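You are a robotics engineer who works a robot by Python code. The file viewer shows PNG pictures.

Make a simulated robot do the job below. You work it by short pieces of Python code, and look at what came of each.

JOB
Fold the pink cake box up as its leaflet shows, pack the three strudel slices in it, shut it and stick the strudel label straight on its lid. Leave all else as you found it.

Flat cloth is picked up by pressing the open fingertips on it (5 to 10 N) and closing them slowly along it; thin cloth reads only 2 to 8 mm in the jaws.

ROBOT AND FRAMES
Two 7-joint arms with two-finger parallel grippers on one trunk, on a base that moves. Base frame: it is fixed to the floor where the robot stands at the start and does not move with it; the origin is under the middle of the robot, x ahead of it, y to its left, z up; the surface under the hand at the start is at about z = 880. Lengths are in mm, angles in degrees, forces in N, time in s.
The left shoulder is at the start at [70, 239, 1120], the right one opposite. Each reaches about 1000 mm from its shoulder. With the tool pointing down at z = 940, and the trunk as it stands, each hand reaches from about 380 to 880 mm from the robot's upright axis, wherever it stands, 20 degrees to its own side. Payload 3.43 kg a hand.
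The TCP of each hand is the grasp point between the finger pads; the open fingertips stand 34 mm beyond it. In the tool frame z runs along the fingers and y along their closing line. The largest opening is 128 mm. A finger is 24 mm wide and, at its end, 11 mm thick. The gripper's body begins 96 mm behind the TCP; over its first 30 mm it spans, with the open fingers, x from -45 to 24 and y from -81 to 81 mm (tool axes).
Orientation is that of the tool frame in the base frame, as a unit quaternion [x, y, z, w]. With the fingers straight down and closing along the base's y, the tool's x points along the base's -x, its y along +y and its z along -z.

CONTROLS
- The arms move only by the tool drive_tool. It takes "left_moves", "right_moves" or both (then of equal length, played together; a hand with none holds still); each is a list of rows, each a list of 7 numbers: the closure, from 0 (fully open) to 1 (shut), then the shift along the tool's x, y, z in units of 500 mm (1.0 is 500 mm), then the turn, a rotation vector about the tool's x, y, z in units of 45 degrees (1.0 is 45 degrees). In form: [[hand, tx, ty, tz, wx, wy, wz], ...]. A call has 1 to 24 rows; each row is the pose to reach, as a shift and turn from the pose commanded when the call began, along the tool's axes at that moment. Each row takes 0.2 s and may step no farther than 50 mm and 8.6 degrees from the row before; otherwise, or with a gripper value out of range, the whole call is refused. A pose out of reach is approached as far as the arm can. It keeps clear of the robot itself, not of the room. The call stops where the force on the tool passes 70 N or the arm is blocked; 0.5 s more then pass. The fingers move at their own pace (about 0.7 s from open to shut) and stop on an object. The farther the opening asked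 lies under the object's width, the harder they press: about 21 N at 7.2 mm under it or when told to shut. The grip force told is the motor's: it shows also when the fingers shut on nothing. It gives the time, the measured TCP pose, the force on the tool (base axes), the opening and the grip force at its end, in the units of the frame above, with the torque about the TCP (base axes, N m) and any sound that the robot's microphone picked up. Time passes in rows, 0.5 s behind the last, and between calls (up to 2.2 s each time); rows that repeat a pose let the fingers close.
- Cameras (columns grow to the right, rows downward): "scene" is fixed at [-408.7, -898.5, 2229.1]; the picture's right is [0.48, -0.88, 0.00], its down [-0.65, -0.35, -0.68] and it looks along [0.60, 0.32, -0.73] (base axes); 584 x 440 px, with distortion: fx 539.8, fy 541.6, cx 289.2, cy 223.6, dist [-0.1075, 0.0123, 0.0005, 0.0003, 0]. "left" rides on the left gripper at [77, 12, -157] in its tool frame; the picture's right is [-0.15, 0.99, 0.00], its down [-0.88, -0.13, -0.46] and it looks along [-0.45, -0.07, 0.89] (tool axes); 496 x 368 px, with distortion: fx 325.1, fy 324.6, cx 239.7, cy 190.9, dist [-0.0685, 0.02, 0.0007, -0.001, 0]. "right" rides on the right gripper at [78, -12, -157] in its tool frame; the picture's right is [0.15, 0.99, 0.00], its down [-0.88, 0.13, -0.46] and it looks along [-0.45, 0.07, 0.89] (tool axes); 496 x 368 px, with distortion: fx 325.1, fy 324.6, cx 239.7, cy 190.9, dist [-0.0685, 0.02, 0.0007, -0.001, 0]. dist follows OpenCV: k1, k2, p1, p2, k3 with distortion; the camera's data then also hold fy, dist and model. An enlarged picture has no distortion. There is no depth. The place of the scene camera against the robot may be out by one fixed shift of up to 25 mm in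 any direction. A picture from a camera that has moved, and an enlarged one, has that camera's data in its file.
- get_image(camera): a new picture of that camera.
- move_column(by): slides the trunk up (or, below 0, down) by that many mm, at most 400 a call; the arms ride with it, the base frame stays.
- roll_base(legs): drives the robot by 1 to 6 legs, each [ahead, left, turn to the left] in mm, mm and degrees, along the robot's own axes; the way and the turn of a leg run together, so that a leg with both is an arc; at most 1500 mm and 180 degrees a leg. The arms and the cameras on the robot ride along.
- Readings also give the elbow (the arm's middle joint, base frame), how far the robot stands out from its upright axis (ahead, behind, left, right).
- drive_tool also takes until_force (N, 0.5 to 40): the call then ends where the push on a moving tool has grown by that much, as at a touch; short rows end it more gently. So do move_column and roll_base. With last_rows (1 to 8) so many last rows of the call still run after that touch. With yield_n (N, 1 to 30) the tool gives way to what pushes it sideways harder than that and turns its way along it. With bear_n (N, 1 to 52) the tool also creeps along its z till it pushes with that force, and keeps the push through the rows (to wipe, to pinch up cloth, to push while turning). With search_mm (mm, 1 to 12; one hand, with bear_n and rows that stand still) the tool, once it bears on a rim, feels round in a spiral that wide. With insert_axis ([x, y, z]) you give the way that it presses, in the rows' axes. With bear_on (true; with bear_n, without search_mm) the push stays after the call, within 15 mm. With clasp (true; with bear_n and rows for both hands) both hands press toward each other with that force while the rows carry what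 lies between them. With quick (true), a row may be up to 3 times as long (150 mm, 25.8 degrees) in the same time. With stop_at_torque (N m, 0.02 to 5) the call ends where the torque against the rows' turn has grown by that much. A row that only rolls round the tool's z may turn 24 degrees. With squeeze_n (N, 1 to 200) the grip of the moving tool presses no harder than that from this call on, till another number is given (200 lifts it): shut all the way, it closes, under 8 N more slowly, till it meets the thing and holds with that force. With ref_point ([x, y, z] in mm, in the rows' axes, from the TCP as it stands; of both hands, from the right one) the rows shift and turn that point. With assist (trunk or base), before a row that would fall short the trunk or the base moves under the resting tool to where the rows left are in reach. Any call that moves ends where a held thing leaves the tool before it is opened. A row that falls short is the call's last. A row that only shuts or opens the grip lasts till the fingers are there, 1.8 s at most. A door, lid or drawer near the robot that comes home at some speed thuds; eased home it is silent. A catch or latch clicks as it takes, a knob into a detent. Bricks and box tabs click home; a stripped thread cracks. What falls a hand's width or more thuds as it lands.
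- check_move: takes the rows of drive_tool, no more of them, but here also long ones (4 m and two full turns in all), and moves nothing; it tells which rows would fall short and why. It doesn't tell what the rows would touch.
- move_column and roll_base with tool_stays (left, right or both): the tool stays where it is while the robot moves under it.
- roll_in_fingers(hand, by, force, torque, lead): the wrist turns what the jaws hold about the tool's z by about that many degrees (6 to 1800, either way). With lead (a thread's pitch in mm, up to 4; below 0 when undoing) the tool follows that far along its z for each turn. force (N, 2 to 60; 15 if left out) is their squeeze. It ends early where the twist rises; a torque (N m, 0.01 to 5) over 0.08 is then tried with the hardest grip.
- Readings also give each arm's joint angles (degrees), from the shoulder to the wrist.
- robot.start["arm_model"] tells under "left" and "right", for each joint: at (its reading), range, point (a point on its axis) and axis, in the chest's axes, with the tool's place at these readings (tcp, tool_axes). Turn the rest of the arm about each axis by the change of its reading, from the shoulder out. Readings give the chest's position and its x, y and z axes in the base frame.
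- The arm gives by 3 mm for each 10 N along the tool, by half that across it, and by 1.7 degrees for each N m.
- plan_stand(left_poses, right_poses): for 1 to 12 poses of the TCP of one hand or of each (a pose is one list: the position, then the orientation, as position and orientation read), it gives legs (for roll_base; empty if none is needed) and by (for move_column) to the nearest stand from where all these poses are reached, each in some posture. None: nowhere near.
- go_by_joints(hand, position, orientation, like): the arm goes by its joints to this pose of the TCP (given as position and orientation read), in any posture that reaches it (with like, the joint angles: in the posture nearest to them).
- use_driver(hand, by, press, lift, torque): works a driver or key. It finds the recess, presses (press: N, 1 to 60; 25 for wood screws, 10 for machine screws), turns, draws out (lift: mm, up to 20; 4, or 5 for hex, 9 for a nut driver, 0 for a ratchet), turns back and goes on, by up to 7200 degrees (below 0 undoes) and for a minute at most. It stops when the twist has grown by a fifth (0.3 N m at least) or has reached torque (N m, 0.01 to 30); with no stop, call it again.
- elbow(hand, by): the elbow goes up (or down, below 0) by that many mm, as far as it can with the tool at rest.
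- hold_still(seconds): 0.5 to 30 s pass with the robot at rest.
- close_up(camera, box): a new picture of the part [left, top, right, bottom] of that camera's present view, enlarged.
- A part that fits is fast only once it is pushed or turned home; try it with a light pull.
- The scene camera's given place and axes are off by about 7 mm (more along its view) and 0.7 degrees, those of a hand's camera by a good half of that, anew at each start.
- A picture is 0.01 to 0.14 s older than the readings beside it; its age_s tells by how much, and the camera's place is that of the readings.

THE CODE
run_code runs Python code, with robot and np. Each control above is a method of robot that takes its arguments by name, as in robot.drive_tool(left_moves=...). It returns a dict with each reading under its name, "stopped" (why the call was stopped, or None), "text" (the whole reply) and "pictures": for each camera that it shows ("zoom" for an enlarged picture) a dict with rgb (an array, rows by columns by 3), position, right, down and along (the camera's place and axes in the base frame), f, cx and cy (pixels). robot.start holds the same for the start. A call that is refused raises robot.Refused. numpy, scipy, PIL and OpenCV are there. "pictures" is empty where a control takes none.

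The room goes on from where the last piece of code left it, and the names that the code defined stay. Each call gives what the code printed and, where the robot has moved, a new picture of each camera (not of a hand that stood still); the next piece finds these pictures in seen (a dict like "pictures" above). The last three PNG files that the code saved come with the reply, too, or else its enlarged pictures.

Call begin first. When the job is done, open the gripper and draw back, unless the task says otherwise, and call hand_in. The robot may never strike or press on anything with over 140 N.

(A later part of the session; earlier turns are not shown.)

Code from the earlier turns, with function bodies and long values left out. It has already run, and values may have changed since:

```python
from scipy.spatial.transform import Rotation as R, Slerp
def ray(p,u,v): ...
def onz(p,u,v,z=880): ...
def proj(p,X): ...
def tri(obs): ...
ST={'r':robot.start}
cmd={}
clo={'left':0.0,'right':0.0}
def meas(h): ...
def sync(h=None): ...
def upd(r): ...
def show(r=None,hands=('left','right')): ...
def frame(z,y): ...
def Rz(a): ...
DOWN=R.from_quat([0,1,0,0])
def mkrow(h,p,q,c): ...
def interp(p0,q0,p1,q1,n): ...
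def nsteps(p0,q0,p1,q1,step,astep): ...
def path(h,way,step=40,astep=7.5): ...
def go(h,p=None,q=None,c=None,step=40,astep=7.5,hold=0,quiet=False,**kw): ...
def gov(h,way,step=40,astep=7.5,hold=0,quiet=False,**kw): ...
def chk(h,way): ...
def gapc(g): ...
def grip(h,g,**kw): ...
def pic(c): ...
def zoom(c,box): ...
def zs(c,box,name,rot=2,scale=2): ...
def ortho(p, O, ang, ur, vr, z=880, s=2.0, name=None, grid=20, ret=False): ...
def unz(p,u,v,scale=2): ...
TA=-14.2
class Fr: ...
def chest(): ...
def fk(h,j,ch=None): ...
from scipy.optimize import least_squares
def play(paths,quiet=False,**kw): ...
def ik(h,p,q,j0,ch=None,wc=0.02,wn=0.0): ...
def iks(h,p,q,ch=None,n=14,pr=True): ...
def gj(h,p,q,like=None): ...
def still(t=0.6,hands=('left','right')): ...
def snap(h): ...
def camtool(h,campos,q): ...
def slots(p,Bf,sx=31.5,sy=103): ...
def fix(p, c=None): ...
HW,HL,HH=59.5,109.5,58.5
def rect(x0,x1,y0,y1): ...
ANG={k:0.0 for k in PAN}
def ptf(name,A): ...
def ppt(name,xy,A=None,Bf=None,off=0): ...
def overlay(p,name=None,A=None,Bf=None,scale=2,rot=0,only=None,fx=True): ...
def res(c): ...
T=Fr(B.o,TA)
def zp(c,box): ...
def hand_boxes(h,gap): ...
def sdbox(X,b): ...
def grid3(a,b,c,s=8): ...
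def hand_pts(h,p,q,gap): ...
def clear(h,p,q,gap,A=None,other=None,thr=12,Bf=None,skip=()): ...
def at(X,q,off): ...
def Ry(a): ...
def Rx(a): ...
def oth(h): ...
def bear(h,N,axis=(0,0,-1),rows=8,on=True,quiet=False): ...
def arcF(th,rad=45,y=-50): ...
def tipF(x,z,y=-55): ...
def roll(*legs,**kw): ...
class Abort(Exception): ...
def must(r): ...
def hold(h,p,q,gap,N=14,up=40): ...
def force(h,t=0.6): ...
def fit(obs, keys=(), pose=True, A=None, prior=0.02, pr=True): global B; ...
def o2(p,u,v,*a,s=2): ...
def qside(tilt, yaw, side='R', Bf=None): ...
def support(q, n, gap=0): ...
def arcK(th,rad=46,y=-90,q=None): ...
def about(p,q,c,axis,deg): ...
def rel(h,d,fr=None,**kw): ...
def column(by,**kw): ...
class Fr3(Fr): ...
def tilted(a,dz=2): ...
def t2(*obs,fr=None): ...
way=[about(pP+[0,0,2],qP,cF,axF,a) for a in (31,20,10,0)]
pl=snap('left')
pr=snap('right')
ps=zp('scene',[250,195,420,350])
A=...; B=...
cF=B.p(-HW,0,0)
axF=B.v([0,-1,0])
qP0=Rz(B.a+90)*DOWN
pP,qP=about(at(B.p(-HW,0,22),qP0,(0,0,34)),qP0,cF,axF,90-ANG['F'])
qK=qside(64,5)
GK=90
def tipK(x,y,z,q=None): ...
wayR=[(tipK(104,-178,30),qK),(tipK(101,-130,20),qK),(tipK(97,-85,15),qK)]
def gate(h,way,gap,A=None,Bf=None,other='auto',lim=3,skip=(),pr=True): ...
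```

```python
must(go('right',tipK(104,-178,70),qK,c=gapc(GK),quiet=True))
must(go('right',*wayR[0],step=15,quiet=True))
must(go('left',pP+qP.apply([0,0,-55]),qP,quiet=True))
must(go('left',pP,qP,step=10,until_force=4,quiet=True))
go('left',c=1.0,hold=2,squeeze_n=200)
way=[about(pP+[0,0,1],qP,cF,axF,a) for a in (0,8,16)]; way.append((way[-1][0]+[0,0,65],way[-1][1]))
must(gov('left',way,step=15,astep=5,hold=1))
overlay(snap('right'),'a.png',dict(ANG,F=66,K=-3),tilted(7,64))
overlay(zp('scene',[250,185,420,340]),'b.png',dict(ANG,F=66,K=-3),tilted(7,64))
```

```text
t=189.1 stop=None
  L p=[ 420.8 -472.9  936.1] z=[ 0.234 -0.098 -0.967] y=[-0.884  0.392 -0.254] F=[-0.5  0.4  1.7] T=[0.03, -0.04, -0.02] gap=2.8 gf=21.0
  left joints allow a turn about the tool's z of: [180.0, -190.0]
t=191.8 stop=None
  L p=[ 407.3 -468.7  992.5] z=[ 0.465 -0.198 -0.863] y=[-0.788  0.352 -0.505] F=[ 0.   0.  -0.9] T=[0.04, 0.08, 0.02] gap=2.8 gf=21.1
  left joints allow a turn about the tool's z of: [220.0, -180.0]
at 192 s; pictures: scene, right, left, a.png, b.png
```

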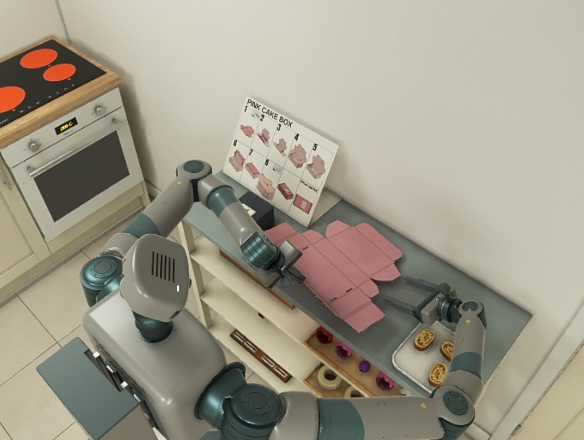

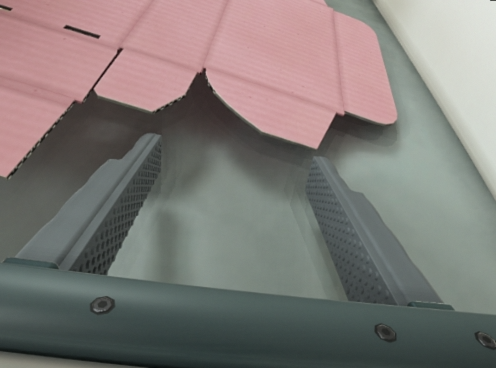

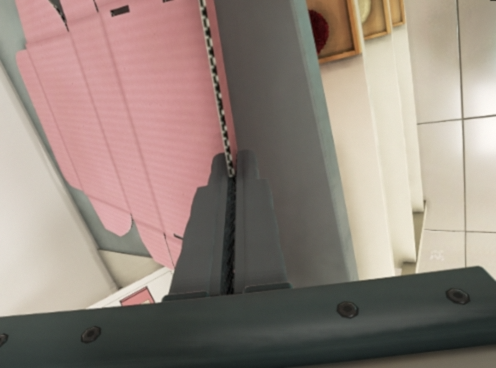

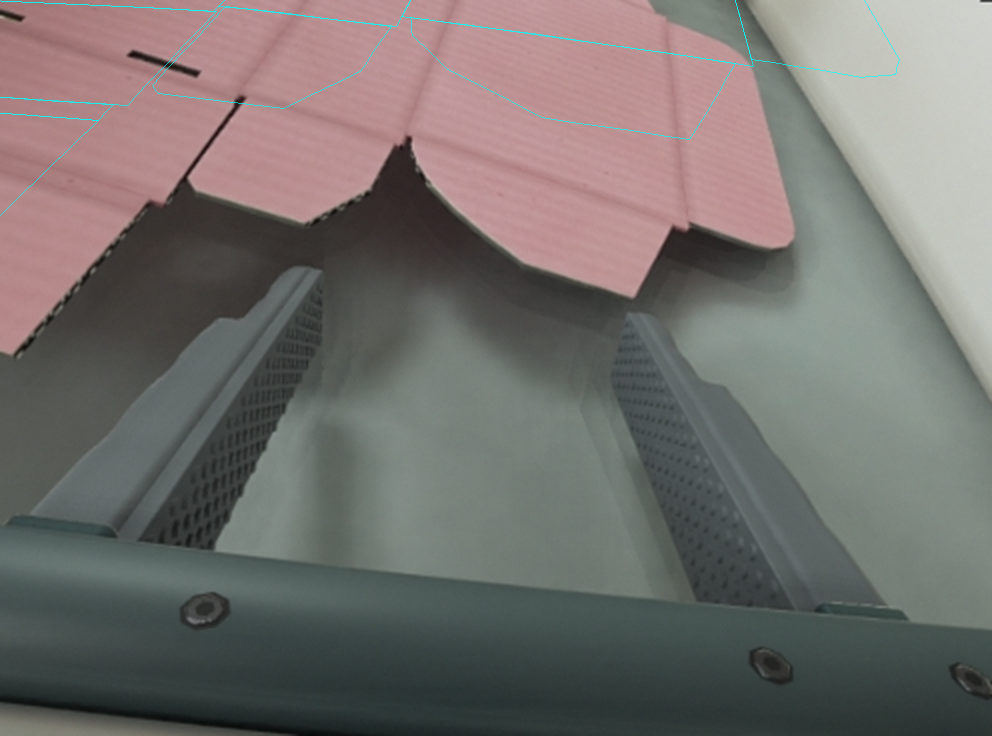

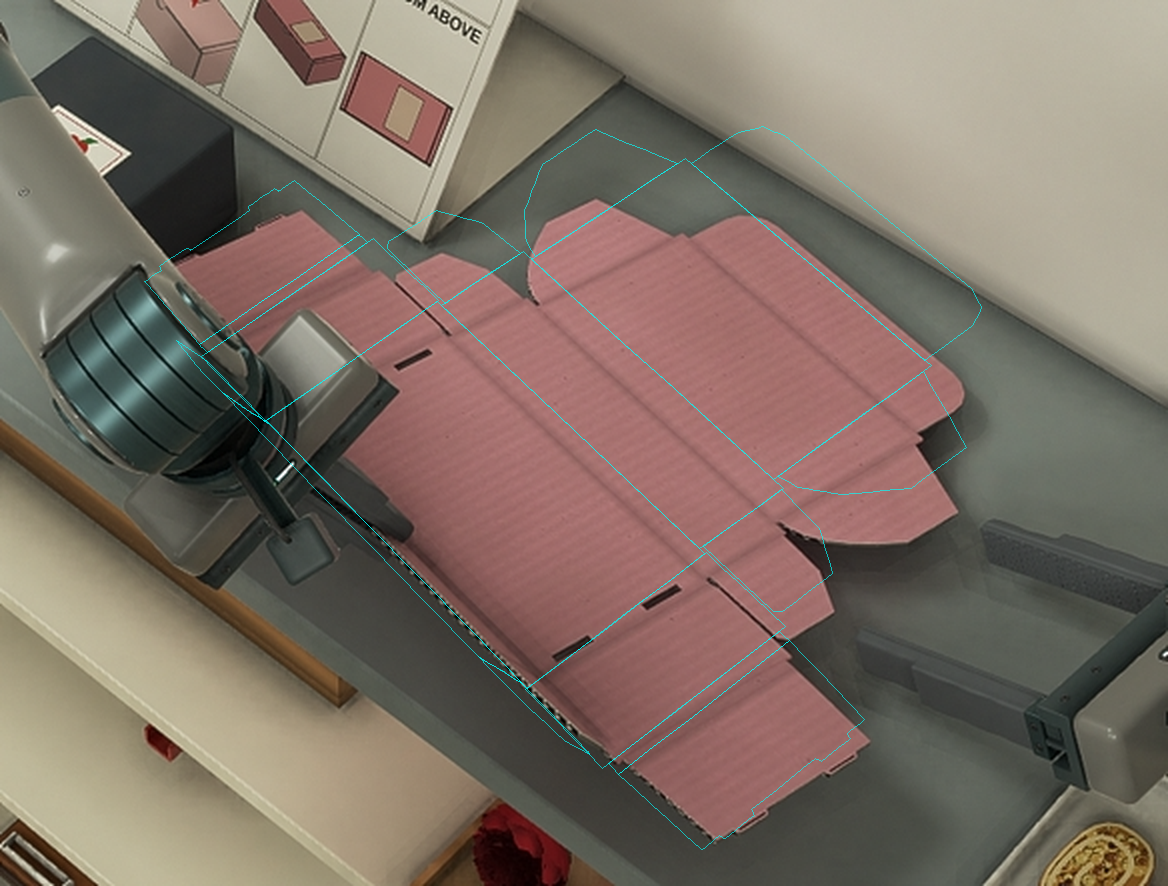

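```python
pr=fix(snap('right')); ps=fix(zp('scene',[250,185,420,340]))
print('slotB',t2((pr,164,63),(ps,661,597)))
print('dust',t2((pr,634,296),(ps,957,511)));print('ear',t2((pr,306,222),(ps,833,611)));print('lidc',t2((pr,688,229),(ps,921,439)))
must(rel('left',[0,0,60],step=20))
pr=snap('right'); ps=zp('scene',[250,175,420,330])
overlay(pr,'a.png',dict(ANG,F=50,K=-3),tilted(-9,124))
overlay(ps,'b.png',dict(ANG,F=50,K=-3),tilted(-9,124))
```

```text
slotB (array([  26.8, -104.7,   55.5]), array([0.4, 0.4]))
dust (array([ 203. , -147.8,   30. ]), array([0.4, 0.4]))
ear (array([  95.6, -161.7,   46.3]), array([0.6, 0.6]))
lidc (array([226.8, -97.8,  24.7]), array([0.1, 0.1]))
t=193.0 stop=None
  L p=[ 409.  -470.  1053.6] z=[ 0.465 -0.198 -0.863] y=[-0.788  0.352 -0.505] F=[ 0.3 -0.5 -0.9] T=[0.06, 0.11, -0.02] gap=2.8 gf=21.1
  left joints allow a turn about the tool's z of: [210.0, -170.0]
at 193 s; pictures: scene, left, a.png, b.png
```

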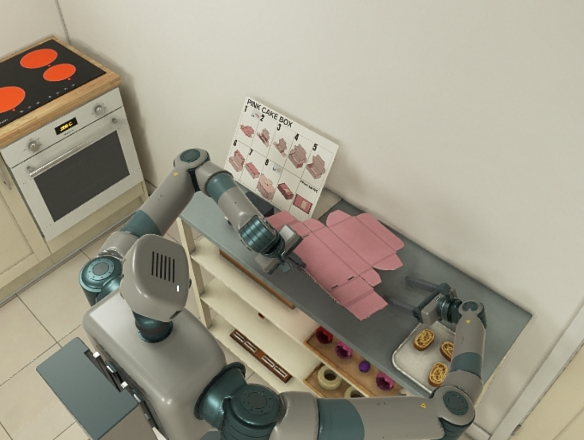

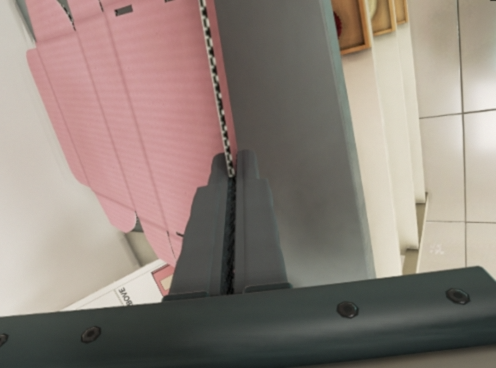

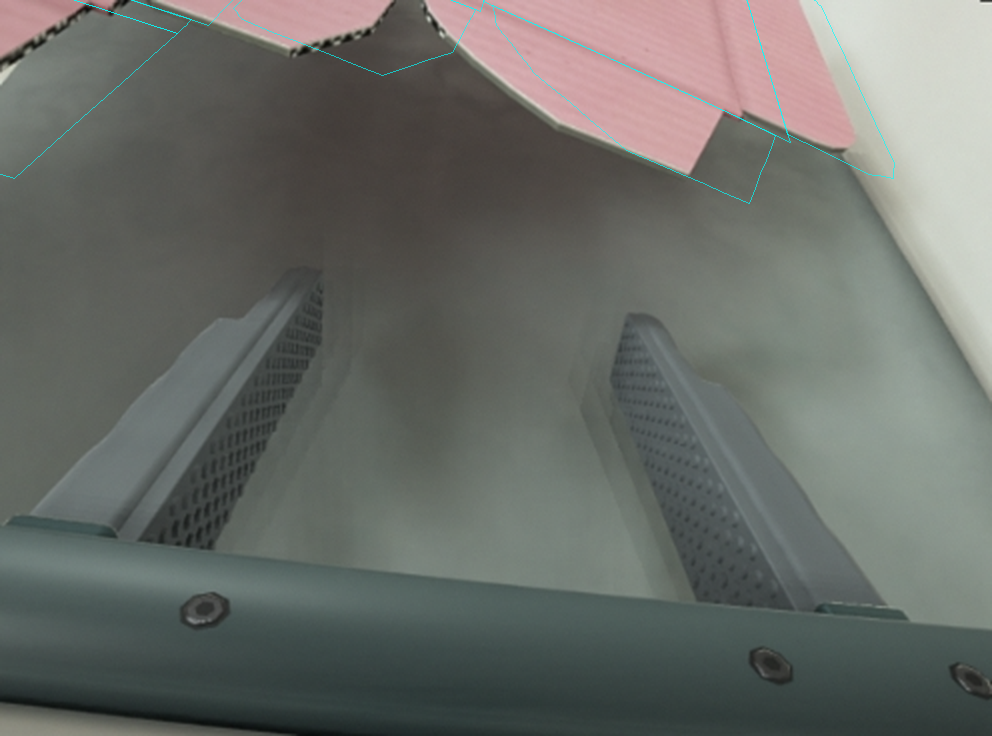

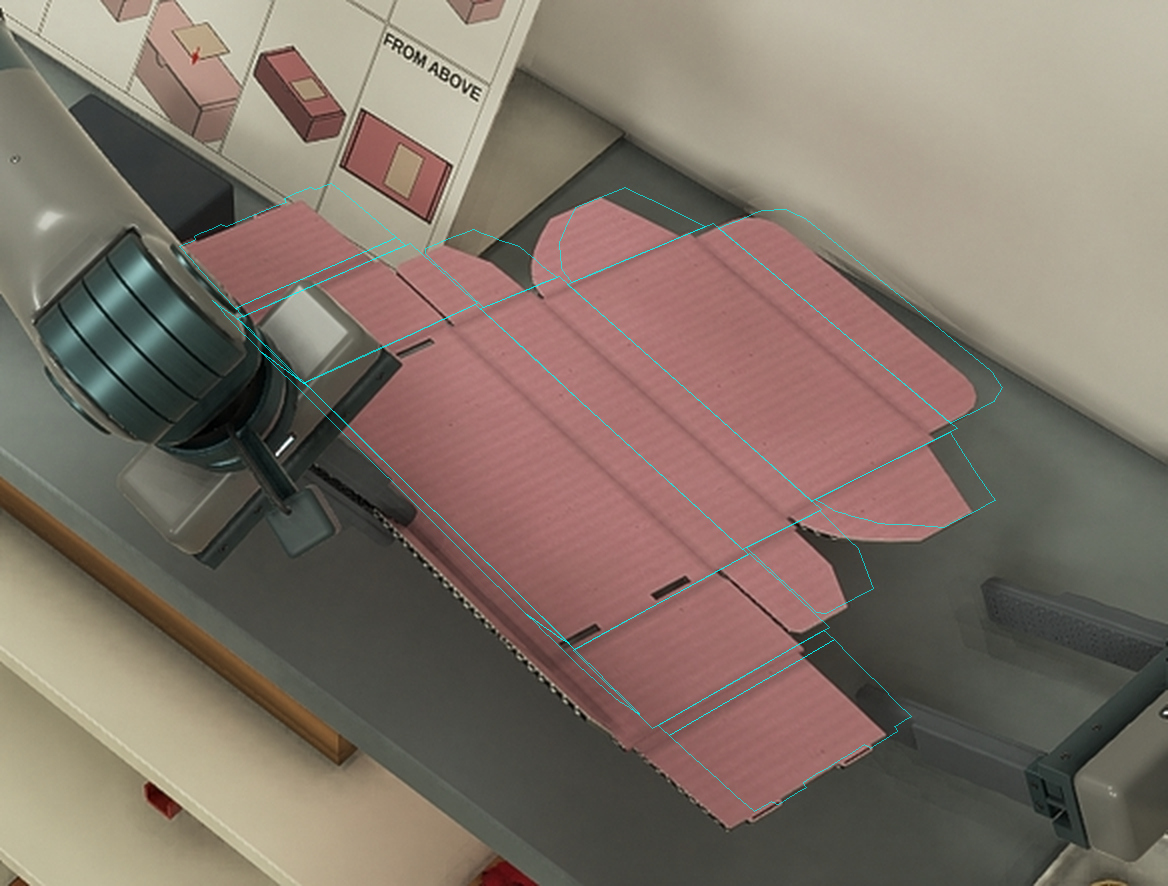

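```python
must(gov('right',wayR[1:],step=12,until_force=3,quiet=True))
pd,qd=about(pP+[0,0,3],qP,cF,axF,16)
must(go('left',pd,qd,step=15,hold=2))
go('left',c=gapc(60),hold=3,quiet=True)
must(rel('left',cmd['left'][1].apply([0,0,-75]),step=20))
pr=snap('right'); ps=zp('scene',[250,185,420,340]); pl=snap('left')
overlay(pr,'a.png',dict(ANG,F=58,K=0),tilted(12,0))
overlay(ps,'b.png',dict(ANG,F=58,K=0),tilted(12,0))
```

```text
t=199.8 stop=None
  L p=[ 408.7 -467.2  929.1] z=[ 0.47  -0.201 -0.859] y=[-0.787  0.345 -0.512] F=[ 0.5 -0.1  0.7] T=[-0.17, -0.03, 0.11] gap=2.8 gf=20.9
  left joints allow a turn about the tool's z of: [220.0, -190.0]
t=202.5 stop=None
  L p=[ 372.4 -452.3  994.4] z=[ 0.473 -0.201 -0.858] y=[-0.787  0.342 -0.514] F=[0.4 0.4 0. ] T=[-0.03, 0.02, 0.0] gap=60.2 gf=0.1
  left joints allow a turn about the tool's z of: [230.0, -170.0]
at 203 s; pictures: scene, right, left, a.png, b.png
```

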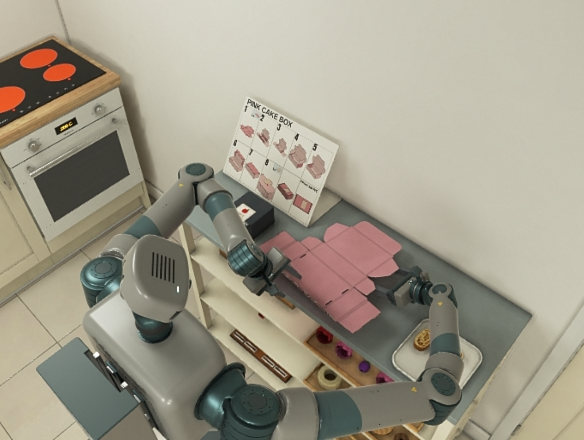

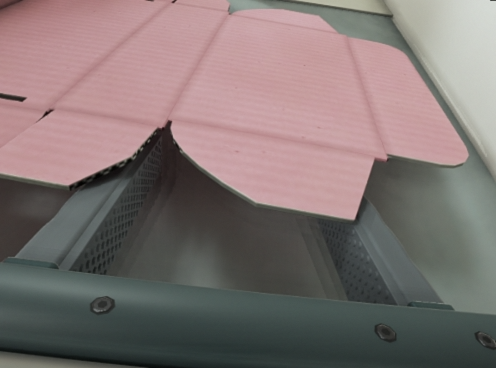

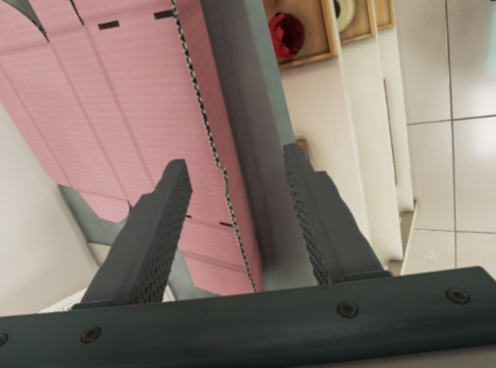

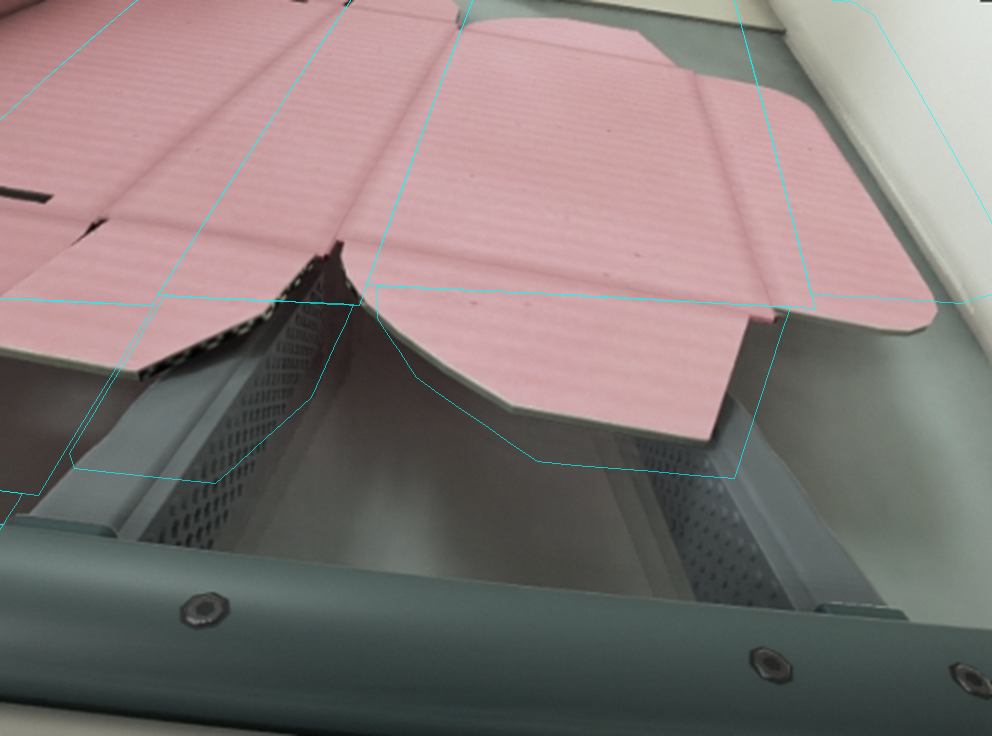

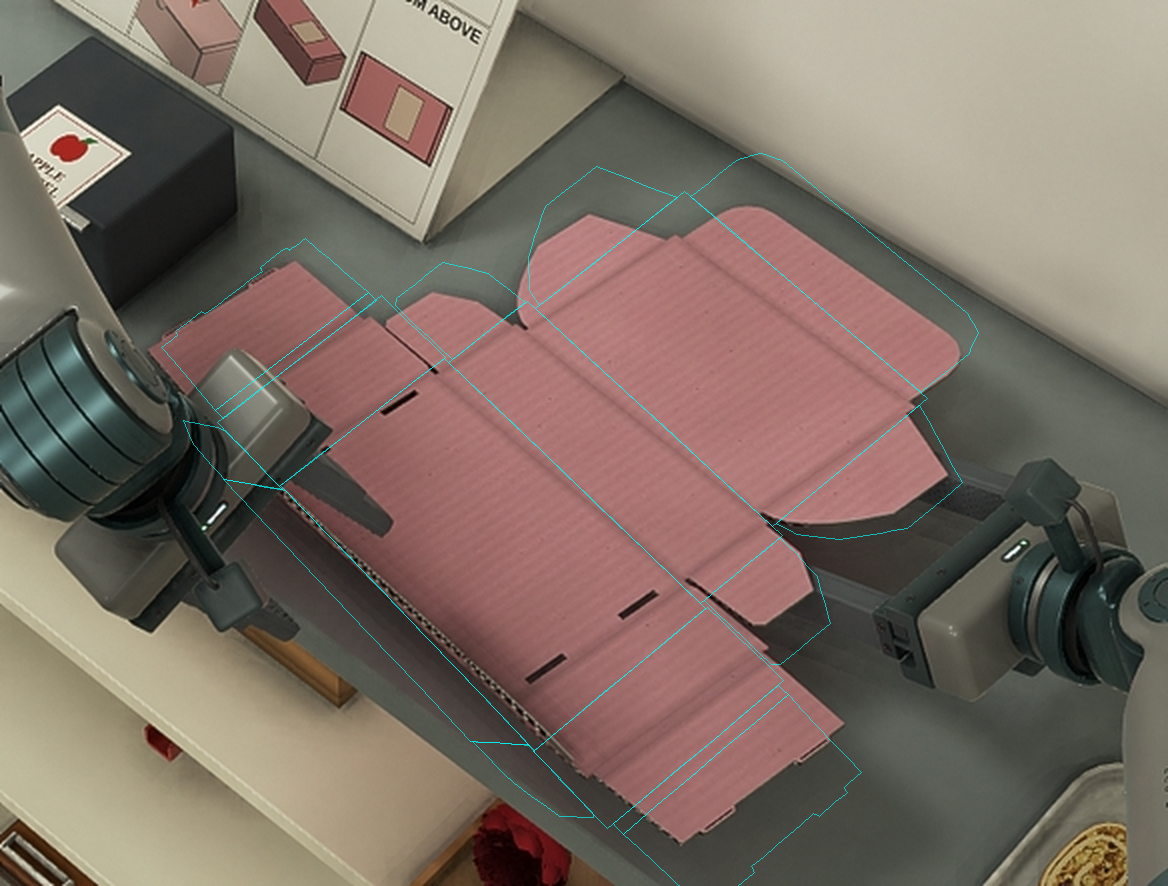

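```python
def fit6(obs,keys=(),A=None,B1=None,prior=0.02):
    A=dict(ANG if A is None else A); B1=B1 or B
    ob=[(fix(o[0]),)+tuple(o[1:]) for o in obs]
    def un(x):
        Bf=Fr3(B1.o+B1.R.apply(x[:3]),B1.R*R.from_euler('xyz',x[3:6],degrees=True),B1.a+x[5])
        A2=dict(A); A2.update(zip(keys,x[6:])); return Bf,A2
    x0=np.r_[np.zeros(6),[A[k] for k in keys]]
    def f(x):
        Bf,A2=un(x); e=[]
        for o in ob:
            X=ppt(o[3],o[4:6],A2,Bf,o[6] if len(o)>6 else 0)[0]; c,w=ray(o[0],o[1],o[2]); e+=list(np.cross(X-c,w))
        return np.r_[e,(x-x0)*prior]
    s=least_squares(f,x0); Bf,A2=un(s.x)
    print('shift/turn',s.x[:6],{k:round(float(A2[k]),1) for k in keys},'res',np.linalg.norm(s.fun[:3*len(ob)].reshape(-1,3),axis=1))
    return Bf,A2
Bt,A=fit6([o2(ps,546,668,'base',-31.35,-102.65,1),o2(ps,638,604,'base',31.35,-102.65,1),o2(ps,399,402,'base',31.35,102.65,1),o2(ps,948,475,'dR',208,-148,1),o2(ps,589,214,'dL',208,148,1),o2(ps,813,589,'eKR',100.5,-160.5,1),
 o2(pr,710,438,'dR',208,-148,1),o2(pr,140,372,'eKR',100.5,-160.5,1),o2(pr,774,318,'lid',232,-98,1),o2(pr,322,256,'K',118,-105.5,1),o2(pr,638,30,'dL',208,148,1),
 (pl,108,25,'base',31.35,-102.65,1),(pl,227,195,'F',-118,10.5),(pl,223,168,'F',-118,-10.5)],['F','K','lid','dR','eKR'],dict(ANG,F=60))
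print(Bt.inv(meas('right')[0]+meas('right')[1].apply([0,-GK/2-5.5,34])))
qH=Rz(B.a)*Ry(-43)*DOWN
pH=at(B.p(-4,0,2),qH,(12,0,34))
print(gate('left',[(pH+[0,0,110],qH),(pH+[0,0,50],qH),(pH+[0,0,38],qH)],120,A,Bt))
```

```text
shift/turn [-11.5   4.5  31.6  -8.5   0.4  -1. ] {'F': 61.4, 'K': 1.2, 'lid': 2.1, 'dR': 4.3, 'eKR': 7.3} res [1.7 0.5 1.1 1.  0.6 1.2 0.9 1.3 0.7 1.3 0.4 2.1 1.5 1. ]
[108.7 -86.1 -28.9]
  0 []
  1 ['base/tip- 8']
  2 ['base/tip- -2']
every row is in reach
False
at 203 s; pictures: scene
```

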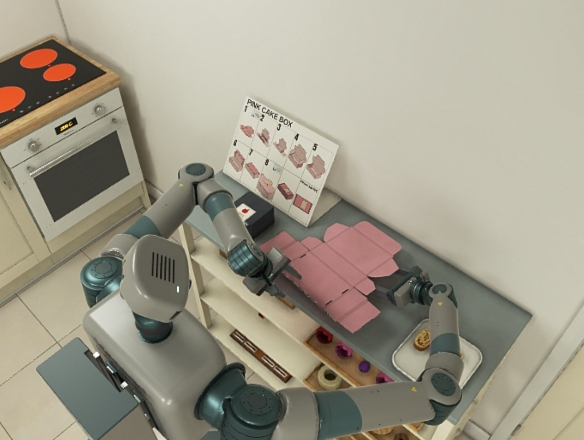

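```python
Bold=B; B=Fr(B.p(-11,3,0),B.a-1); ANG['F']=61
qH=Rz(B.a)*Ry(-43)*DOWN; pH=at(B.p(-2,-3,2),qH,(12,0,34))
must(go('left',pH+[0,0,110],qH,c=gapc(120),quiet=True))
must(go('left',pH+[0,0,48],step=20,quiet=True))
def both(wl,wr,step=10,astep=6,hold=0,**kw):
    PL=[];PR=[];l0=cmd['left'];r0=cmd['right'];cl=clo['left'];cr=clo['right']
    for a,b in zip(wl,wr):
        l1=(l0[0] if a[0] is None else np.array(a[0],float),l0[1] if len(a)<2 or a[1] is None else a[1]);r1=(r0[0] if b[0] is None else np.array(b[0],float),r0[1] if len(b)<2 or b[1] is None else b[1])
        if len(a)>2: cl=a[2]
        if len(b)>2: cr=b[2]
        n=max(nsteps(*l0,*l1,step,astep),nsteps(*r0,*r1,step,astep))
        PL+=[(p,q,cl) for p,q in interp(*l0,*l1,n)];PR+=[(p,q,cr) for p,q in interp(*r0,*r1,n)];l0,r0=l1,r1
    PL+=[PL[-1]]*hold;PR+=[PR[-1]]*hold
    return play({'left':PL,'right':PR},**kw)
pr0=cmd['right'][0]
must(both([(pH+[0,0,28],),(pH+[0,0,5],)],[(pr0,),(pr0+B.v([-13,0,0]),)],step=5,until_force=12))
go('left',pH-[0,0,8],step=2,until_force=5,quiet=True)
bear('left',22); show()
pr=snap('right'); ps=zp('scene',[250,175,420,330]); pl=snap('left')
overlay(pr,'a.png',dict(ANG,K=38))
overlay(ps,'b.png',dict(ANG,K=38))
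overlay(pl,'c.png',dict(ANG,K=38))
```

```text
t=209.6 stop=stopped in row 9 (left hand): the force on the tool changed by as much as was asked; the commanded pose now lies on the row's line, as far along as the tool got
  L p=[ 464.5 -491.9  926.5] z=[ 0.617 -0.288 -0.732] y=[ 0.419  0.908 -0.003] F=[-0.9  2.   2.9] T=[-0.06, 0.03, -0.02] gap=119.6 gf=0.0
  R p=[ 568.7 -664.2  909.4] z=[ 0.3    0.846 -0.441] y=[ 0.943 -0.332  0.005] F=[ 0.1 -1.6 -2.1] T=[-0.04, -0.1, 0.11] gap=89.9 gf=0.1
  left joints allow a turn about the tool's z of: [130.0, -290.0] | right joints allow a turn about the tool's z of: [300.0, -100.0] | stopped in row 9 (left hand): the force on the tool changed by as much as was asked; the commanded pose now lies on the row's line, as far along as the tool got
Traceback (most recent call last):
  File "code42", line 17, in <module>
    must(both([(pH+[0,0,28],),(pH+[0,0,5],)],[(pr0,),(pr0+B.v([-13,0,0]),)],step=5,until_force=12))
    ~~~~^^^^^^^^^^^^^^^^^^^^^^^^^^^^^^^^^^^^^^^^^^^^^^^^^^^^^^^^^^^^^^^^^^^^^^^^^^^^^^^^^^^^^^^^^^^
  File "code24", line 4, in must
    if r['bad']: raise Abort(r['text'][-400:])
                 ^^^^^^^^^^^^^^^^^^^^^^^^^^^^^
Abort:  up): [-703.0, 237.0]
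robot x, y, heading: [-108.7, -384.7, -14.2]
stands out: [785.0, 299.0, 451.0, 546.0]
chest position: [-102.8, -386.0, 1223.5]
chest axes: [[0.9694, -0.2455, -0.0044], [0.2455, 0.9694, 0.0007], [0.0041, -0.0018, 1.0]]
stopped in row 9 (left hand): the force on the tool changed by as much as was asked; the commanded pose now lies on the row's line, as far along as the tool got
at 210 s; pictures: scene, right, left
```

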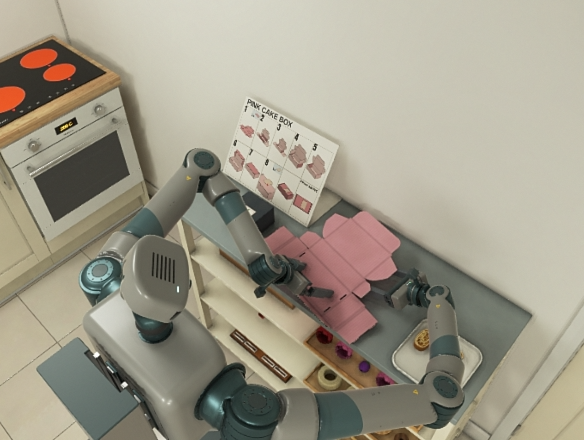

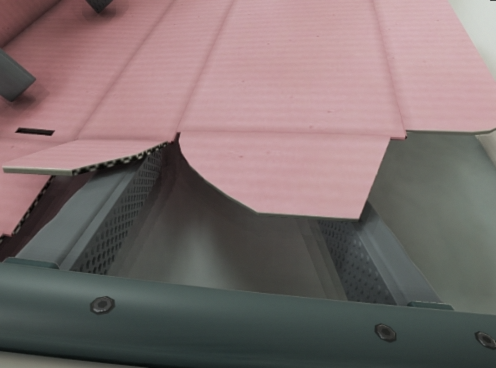

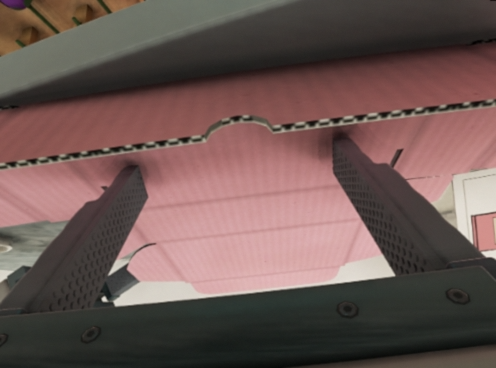

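```python
r=both([(pH+[0,0,1],)],[(pr0+B.v([-13,0,0]),)],step=2,until_force=30)
bear('left',24); show(); print(B.inv(meas('left')[0]+meas('left')[1].apply([12,0,34])))
pr=snap('right'); ps=zp('scene',[250,175,420,330]); pl=snap('left')
overlay(pr,'a.png',dict(ANG,K=38))
overlay(ps,'b.png',dict(ANG,K=38))
overlay(pl,'c.png',dict(ANG,K=38))
```

```text
t=211.1 stop=None
  L p=[ 463.9 -492.5  921.7] z=[ 0.621 -0.288 -0.729] y=[ 0.419  0.908 -0.002] F=[-1.8  6.9 18.6] T=[-0.19, -0.11, 0.0] gap=119.6 gf=0.0
  R p=[ 568.6 -664.4  908.2] z=[ 0.297  0.845 -0.445] y=[ 0.944 -0.329  0.006] F=[ 0.5 -4.3 -7.3] T=[-0.23, -0.4, 0.2] gap=89.7 gf=0.1
  left joints allow a turn about the tool's z of: [130.0, -290.0] | right joints allow a turn about the tool's z of: [300.0, -100.0]
t=213.2 stop=None
  L p=[ 464.2 -493.2  919.2] z=[ 0.626 -0.289 -0.724] y=[ 0.419  0.908 -0.001] F=[ 0.2  8.  23.8] T=[-0.26, -0.18, 0.0] gap=119.6 gf=0.1
  left joints allow a turn about the tool's z of: [130.0, -290.0]
t=213.2 stop=None
  L p=[ 464.2 -493.2  919.2] z=[ 0.626 -0.289 -0.724] y=[ 0.419  0.908 -0.001] F=[ 0.2  8.  23.8] T=[-0.26, -0.18, 0.0] gap=119.6 gf=0.1
  R p=[ 568.5 -662.7  906.5] z=[ 0.292  0.846 -0.446] y=[ 0.947 -0.322  0.009] F=[ -0.7  -4.1 -10.1] T=[-0.31, -0.46, 0.22] gap=90.4 gf=0.1
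[-1.9 -2.1  6.3]
at 213 s; pictures: scene, left, a.png, b.png, c.png
```

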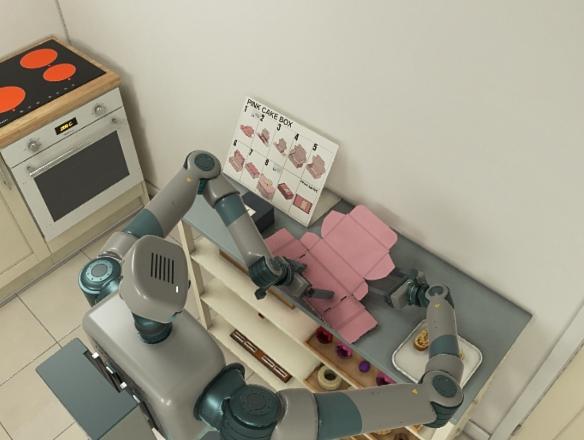

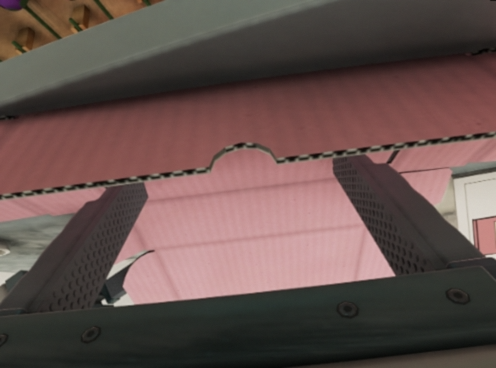

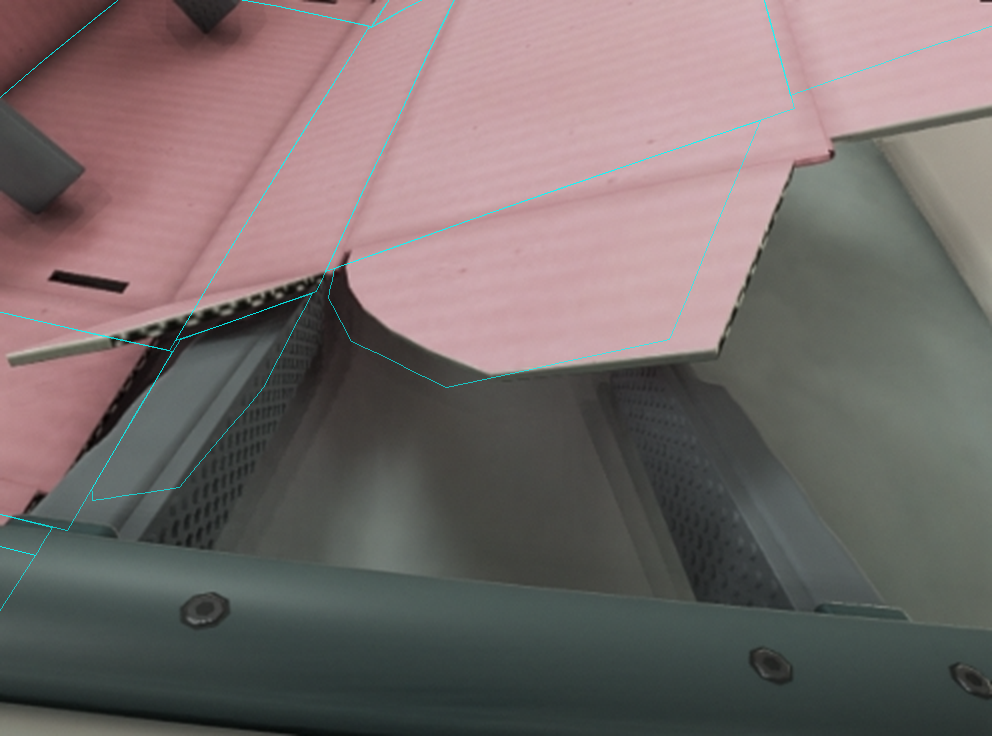

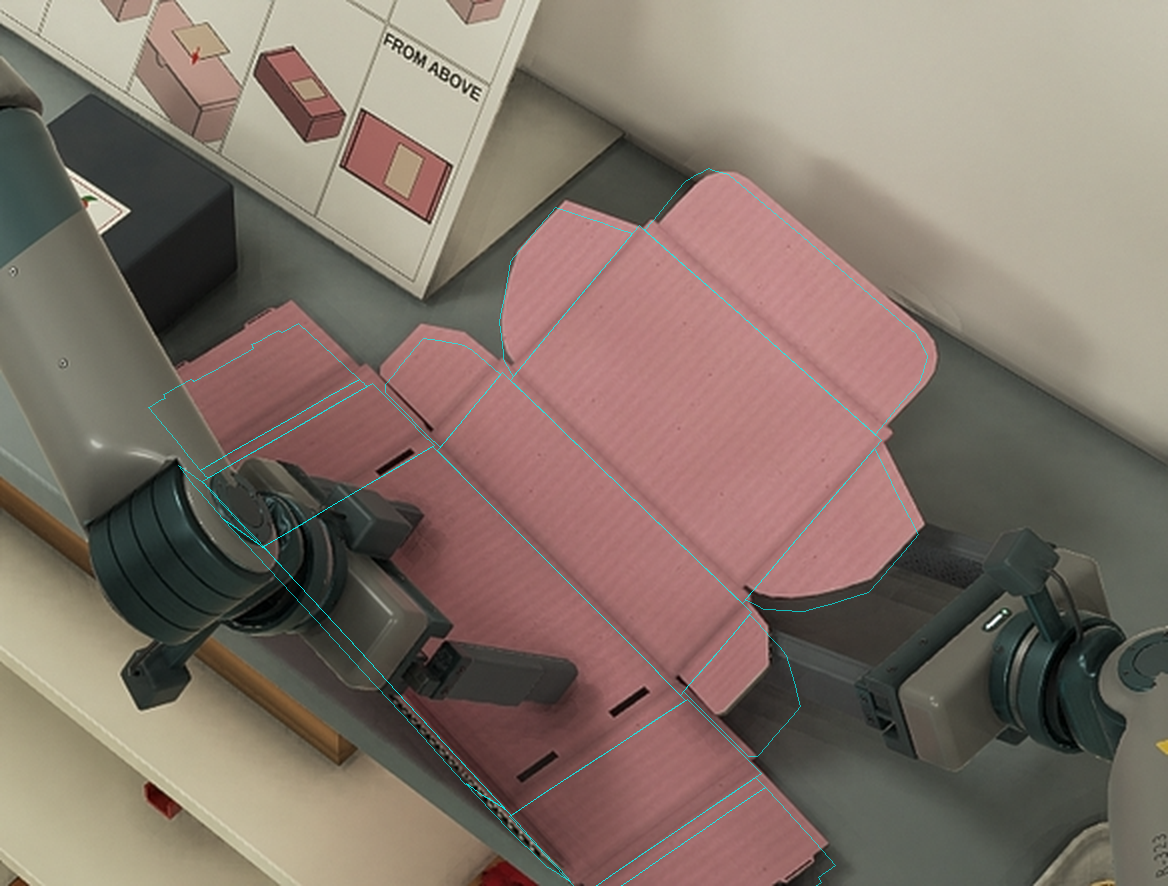

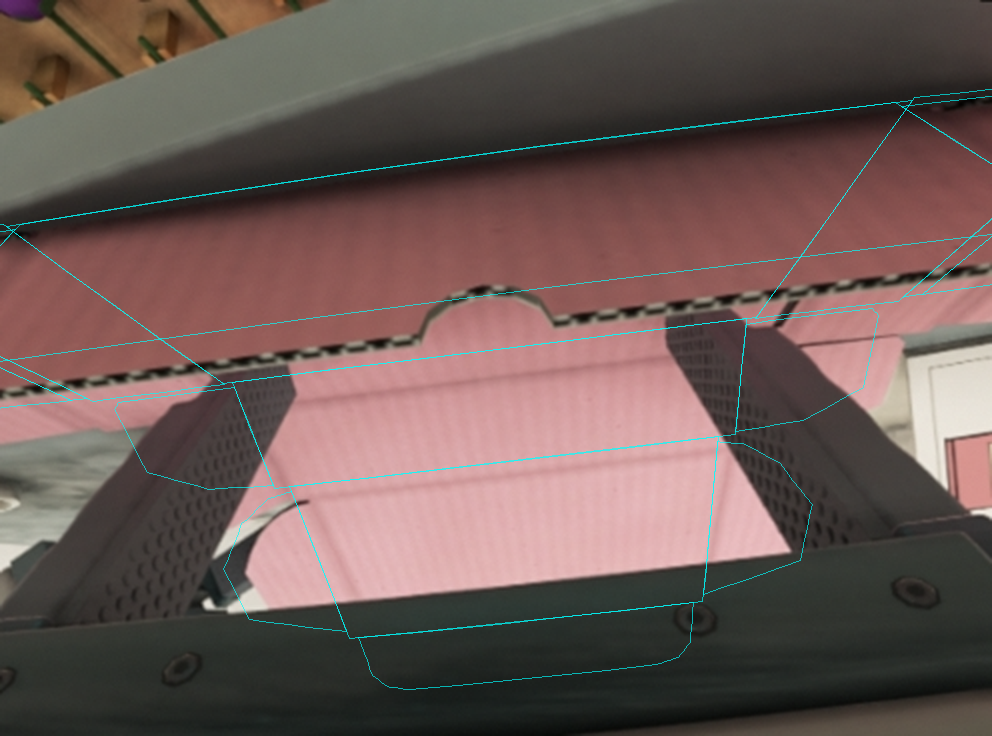

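```python
Bt,A=fit6([o2(ps,537,767,'base',-31.35,-102.65,1),o2(ps,629,701,'base',31.35,-102.65,1),o2(ps,395,462,'base',31.35,102.65,1),o2(ps,923,523,'dR',208,-148,1),o2(ps,566,201,'dL',208,148,1),o2(ps,292,301,'iL',53.5,232,1),o2(ps,828,845,'iR',53.5,-232,1),
 o2(pr,718,350,'dR',208,-148,1),o2(pr,112,340,'eKR',100.5,-160.5,1),o2(pr,832,152,'lid',232,-98,1),o2(pr,89,281,'base',31.35,-102.65,1),o2(pr,330,270,'K',118,-105.5,1),
 o2(pl,555,321,'F',-118,10.5),o2(pl,420,341,'F',-118,-10.5)],['F','K','lid','dR','eKR','oR','oL'],dict(ANG,K=30,eKR=30))
print(Bt.inv(meas('right')[0]+meas('right')[1].apply([0,-GK/2-5.5,34])),T.inv(Bt.o),Bt.a-TA)
print(clear('right',*meas('right'),GK,A,Bf=Bt))
```

```text
shift/turn [-0.2  5.7  5.7 -0.2 -4.5 -0.3] {'F': 71.6, 'K': 25.6, 'lid': -0.6, 'dR': 2.1, 'eKR': 30.3, 'oR': 0.9, 'oL': 2.4} res [0.2 0.6 0.6 1.1 0.6 0.4 0.3 0.8 0.2 0.9 0.7 1.3 1.2 0.8]
[ 97.  -91.9  -2.8] [-9.2 12.7  5.7] -11.170604687858354
['K/tip- 1', 'eKR/fin- -0', 'eKR/tip- 1', 'table/tip- 1', 'table/tip+ 2']
at 213 s; pictures: none, as the robot has not moved
```

```python
B=Fr([Bt.o[0],Bt.o[1],880],Bt.a); qK=qside(64,5)
def arcK(th,rad=47,y=-88,q=None):
    q=q or qK; t=np.radians(th); n=B.v([-np.sin(t),0,np.cos(t)]); nl=q.inv().apply(n)
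    c=B.p(HW+rad*np.cos(t),y,1+rad*np.sin(t))-n*(1+abs(nl[0])*12+abs(nl[1])*5)
    return at(c,q,(0,-GK/2-5.5,34))
print([B.inv(arcK(t)+qK.apply([0,-GK/2-5.5,34])) for t in (40,50,60,90,130)],B.inv(meas('right')[0]+meas('right')[1].apply([0,-GK/2-5.5,34])))
for th in (60,90,130): print(th,clear('right',arcK(th),qK,GK,dict(ANG,K=th),oth('right')))
for ths in ([42,50],[60,70],[80,90]):
    r=gov('right',[(arcK(t),qK) for t in ths],step=4,until_force=10,quiet=True)
    print(ths[-1],r['stopped'],force('right',0.8),B.iv(ST['r']['left_ft_force']),B.inv(meas('left')[0]+meas('left')[1].apply([12,0,34])))
    if r['bad']: break
pr=snap('right'); ps=zp('scene',[250,175,420,330]); pl=snap('left')
overlay(pr,'a.png',dict(ANG,K=90))
overlay(ps,'b.png',dict(ANG,K=90))
```

```text
[array([103.7, -88. ,  21.4]), array([ 99. , -88. ,  29.2]), array([ 92.6, -88. ,  36.2]), array([ 65.9, -88. ,  48. ]), array([ 38. , -88. ,  44.3])] [ 96.9 -91.9  10.9]
60 ['K/tip- -1', 'lid/tip- -1', 'eKR/fin- -4', 'eKR/tip- 1', 'dR/tip- -3', 'dR/fin- -3']
90 ['K/tip- 1', 'lid/tip- 1', 'eKR/fin- -2', 'eKR/tip- 2', 'dR/fin- -3', 'dR/tip- 2']
130 ['K/tip- 2', 'lid/tip- 11', 'eKR/tip- 5', 'eKR/fin- 7']
50 None [ -0.9  -3.4 -10.2] [-1.9  5.5 24. ] [-0.8 -6.2  8.7]
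70 None [ 1.3 -1.1 -7.7] [-2.7  5.  25.5] [-1.3 -7.4  2.3]
90 None [  3.9  -2.1 -10.8] [-4.2  4.  24.6] [-1.4 -8.5  2.8]
at 220 s; pictures: scene, right, left, a.png, b.png
```

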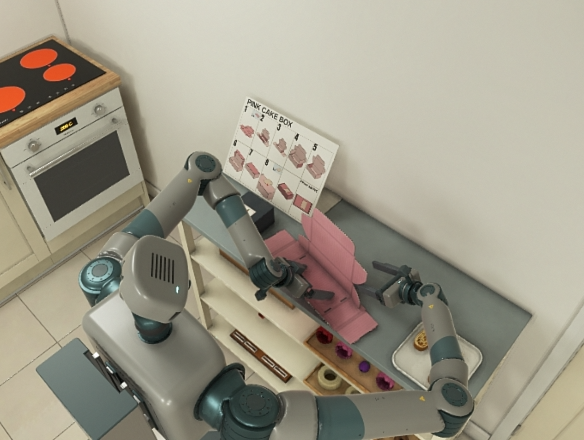

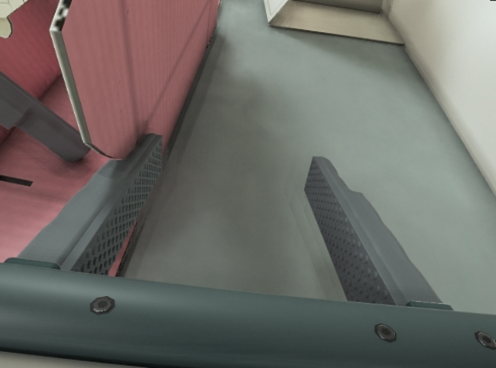

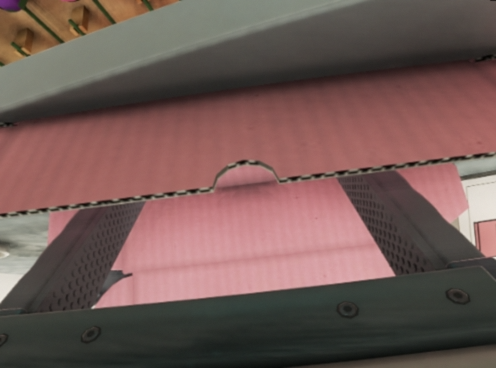

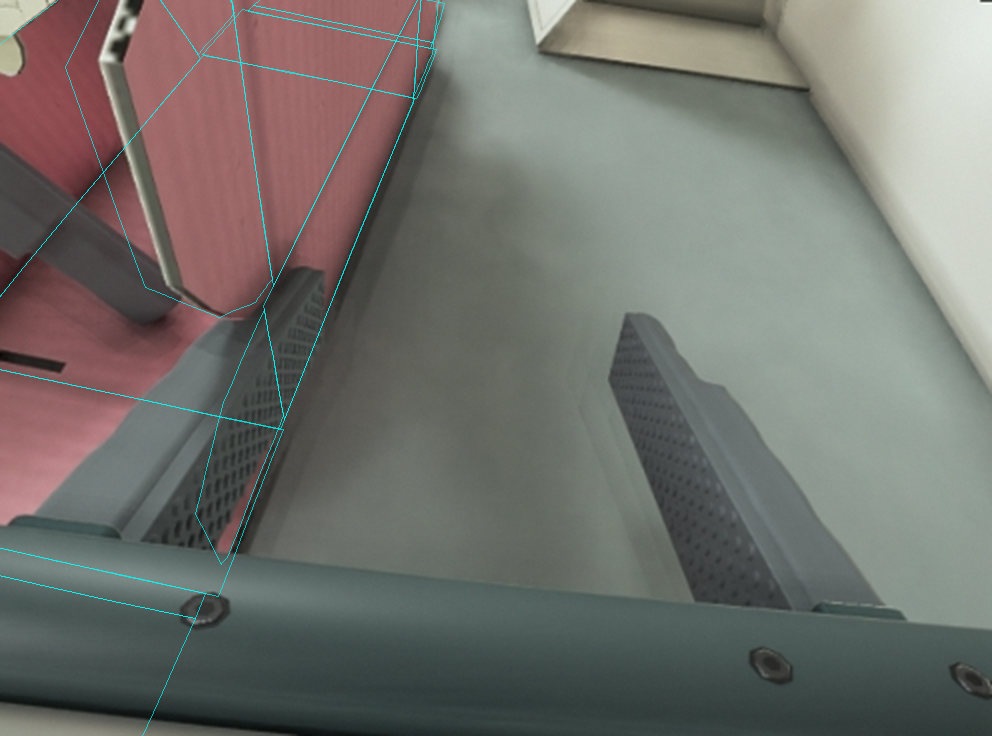

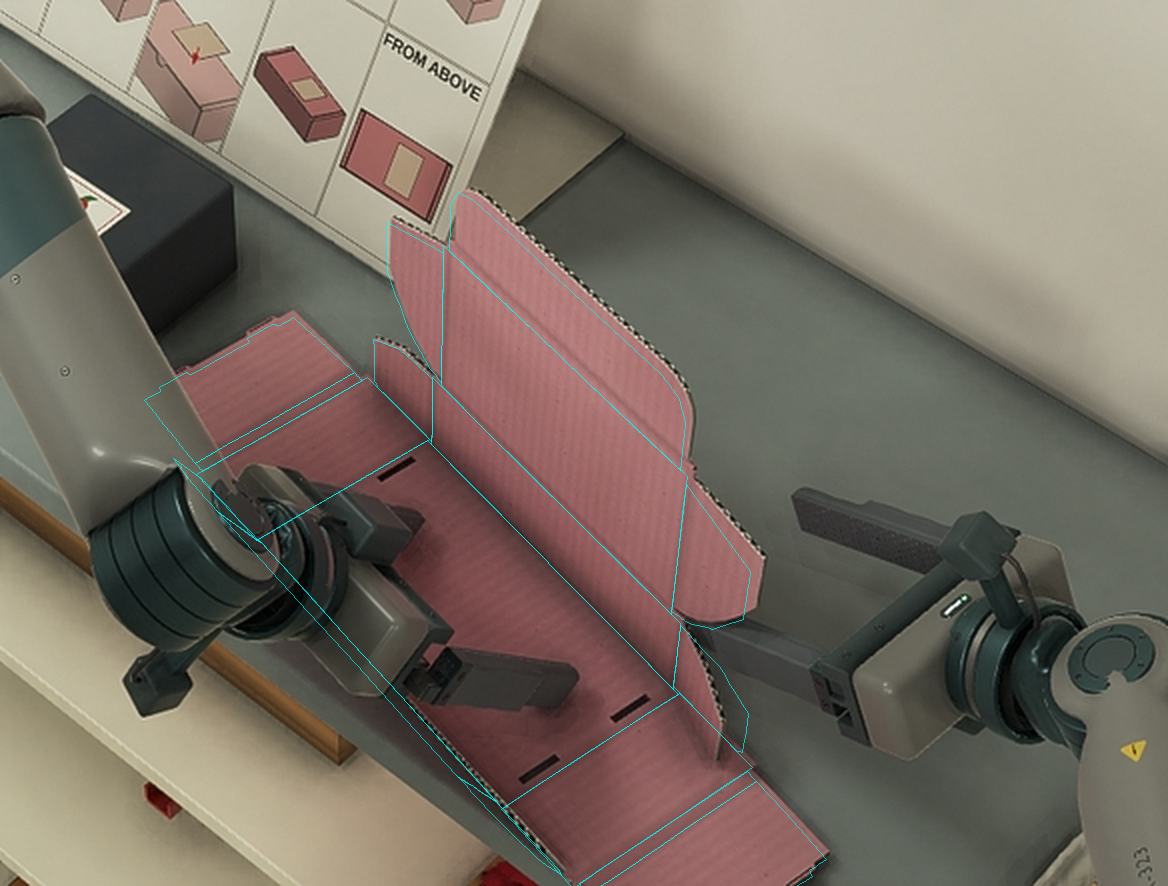

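```python
r=go('right',arcK(90,40)+B.v([2,0,0]),step=3,quiet=True); print(force('right',0.8))
for ths in ([(97,41),(105,42)],[(112,44),(120,46)],[(128,47)]):
    r=gov('right',[(arcK(t,rd),qK) for t,rd in ths],step=4,until_force=10,quiet=True)
    print(ths[-1],r['stopped'],force('right',0.8),B.iv(ST['r']['left_ft_force']),B.inv(meas('left')[0]+meas('left')[1].apply([12,0,34])))
    if r['bad']: break
pr=snap('right'); ps=zp('scene',[250,175,420,330]); pl=snap('left')
overlay(pr,'a.png',dict(ANG,K=128))
overlay(ps,'b.png',dict(ANG,K=128))
```

```text
[ 2.9 -2.9 -2.4]
(105, 42) None [ 7.5 -2.  -4.8] [-4.4  4.  23.9] [-1.8 -8.6  2.1]
(120, 46) None [11.7 -3.3 -6.6] [-7.3  6.7 23.1] [-3.3 -8.8  3.8]
(128, 47) None [14.2 -3.  -2.9] [-7.6  6.8 24.5] [ -3.1 -10.    4.4]
at 228 s; pictures: scene, right, a.png, b.png
```

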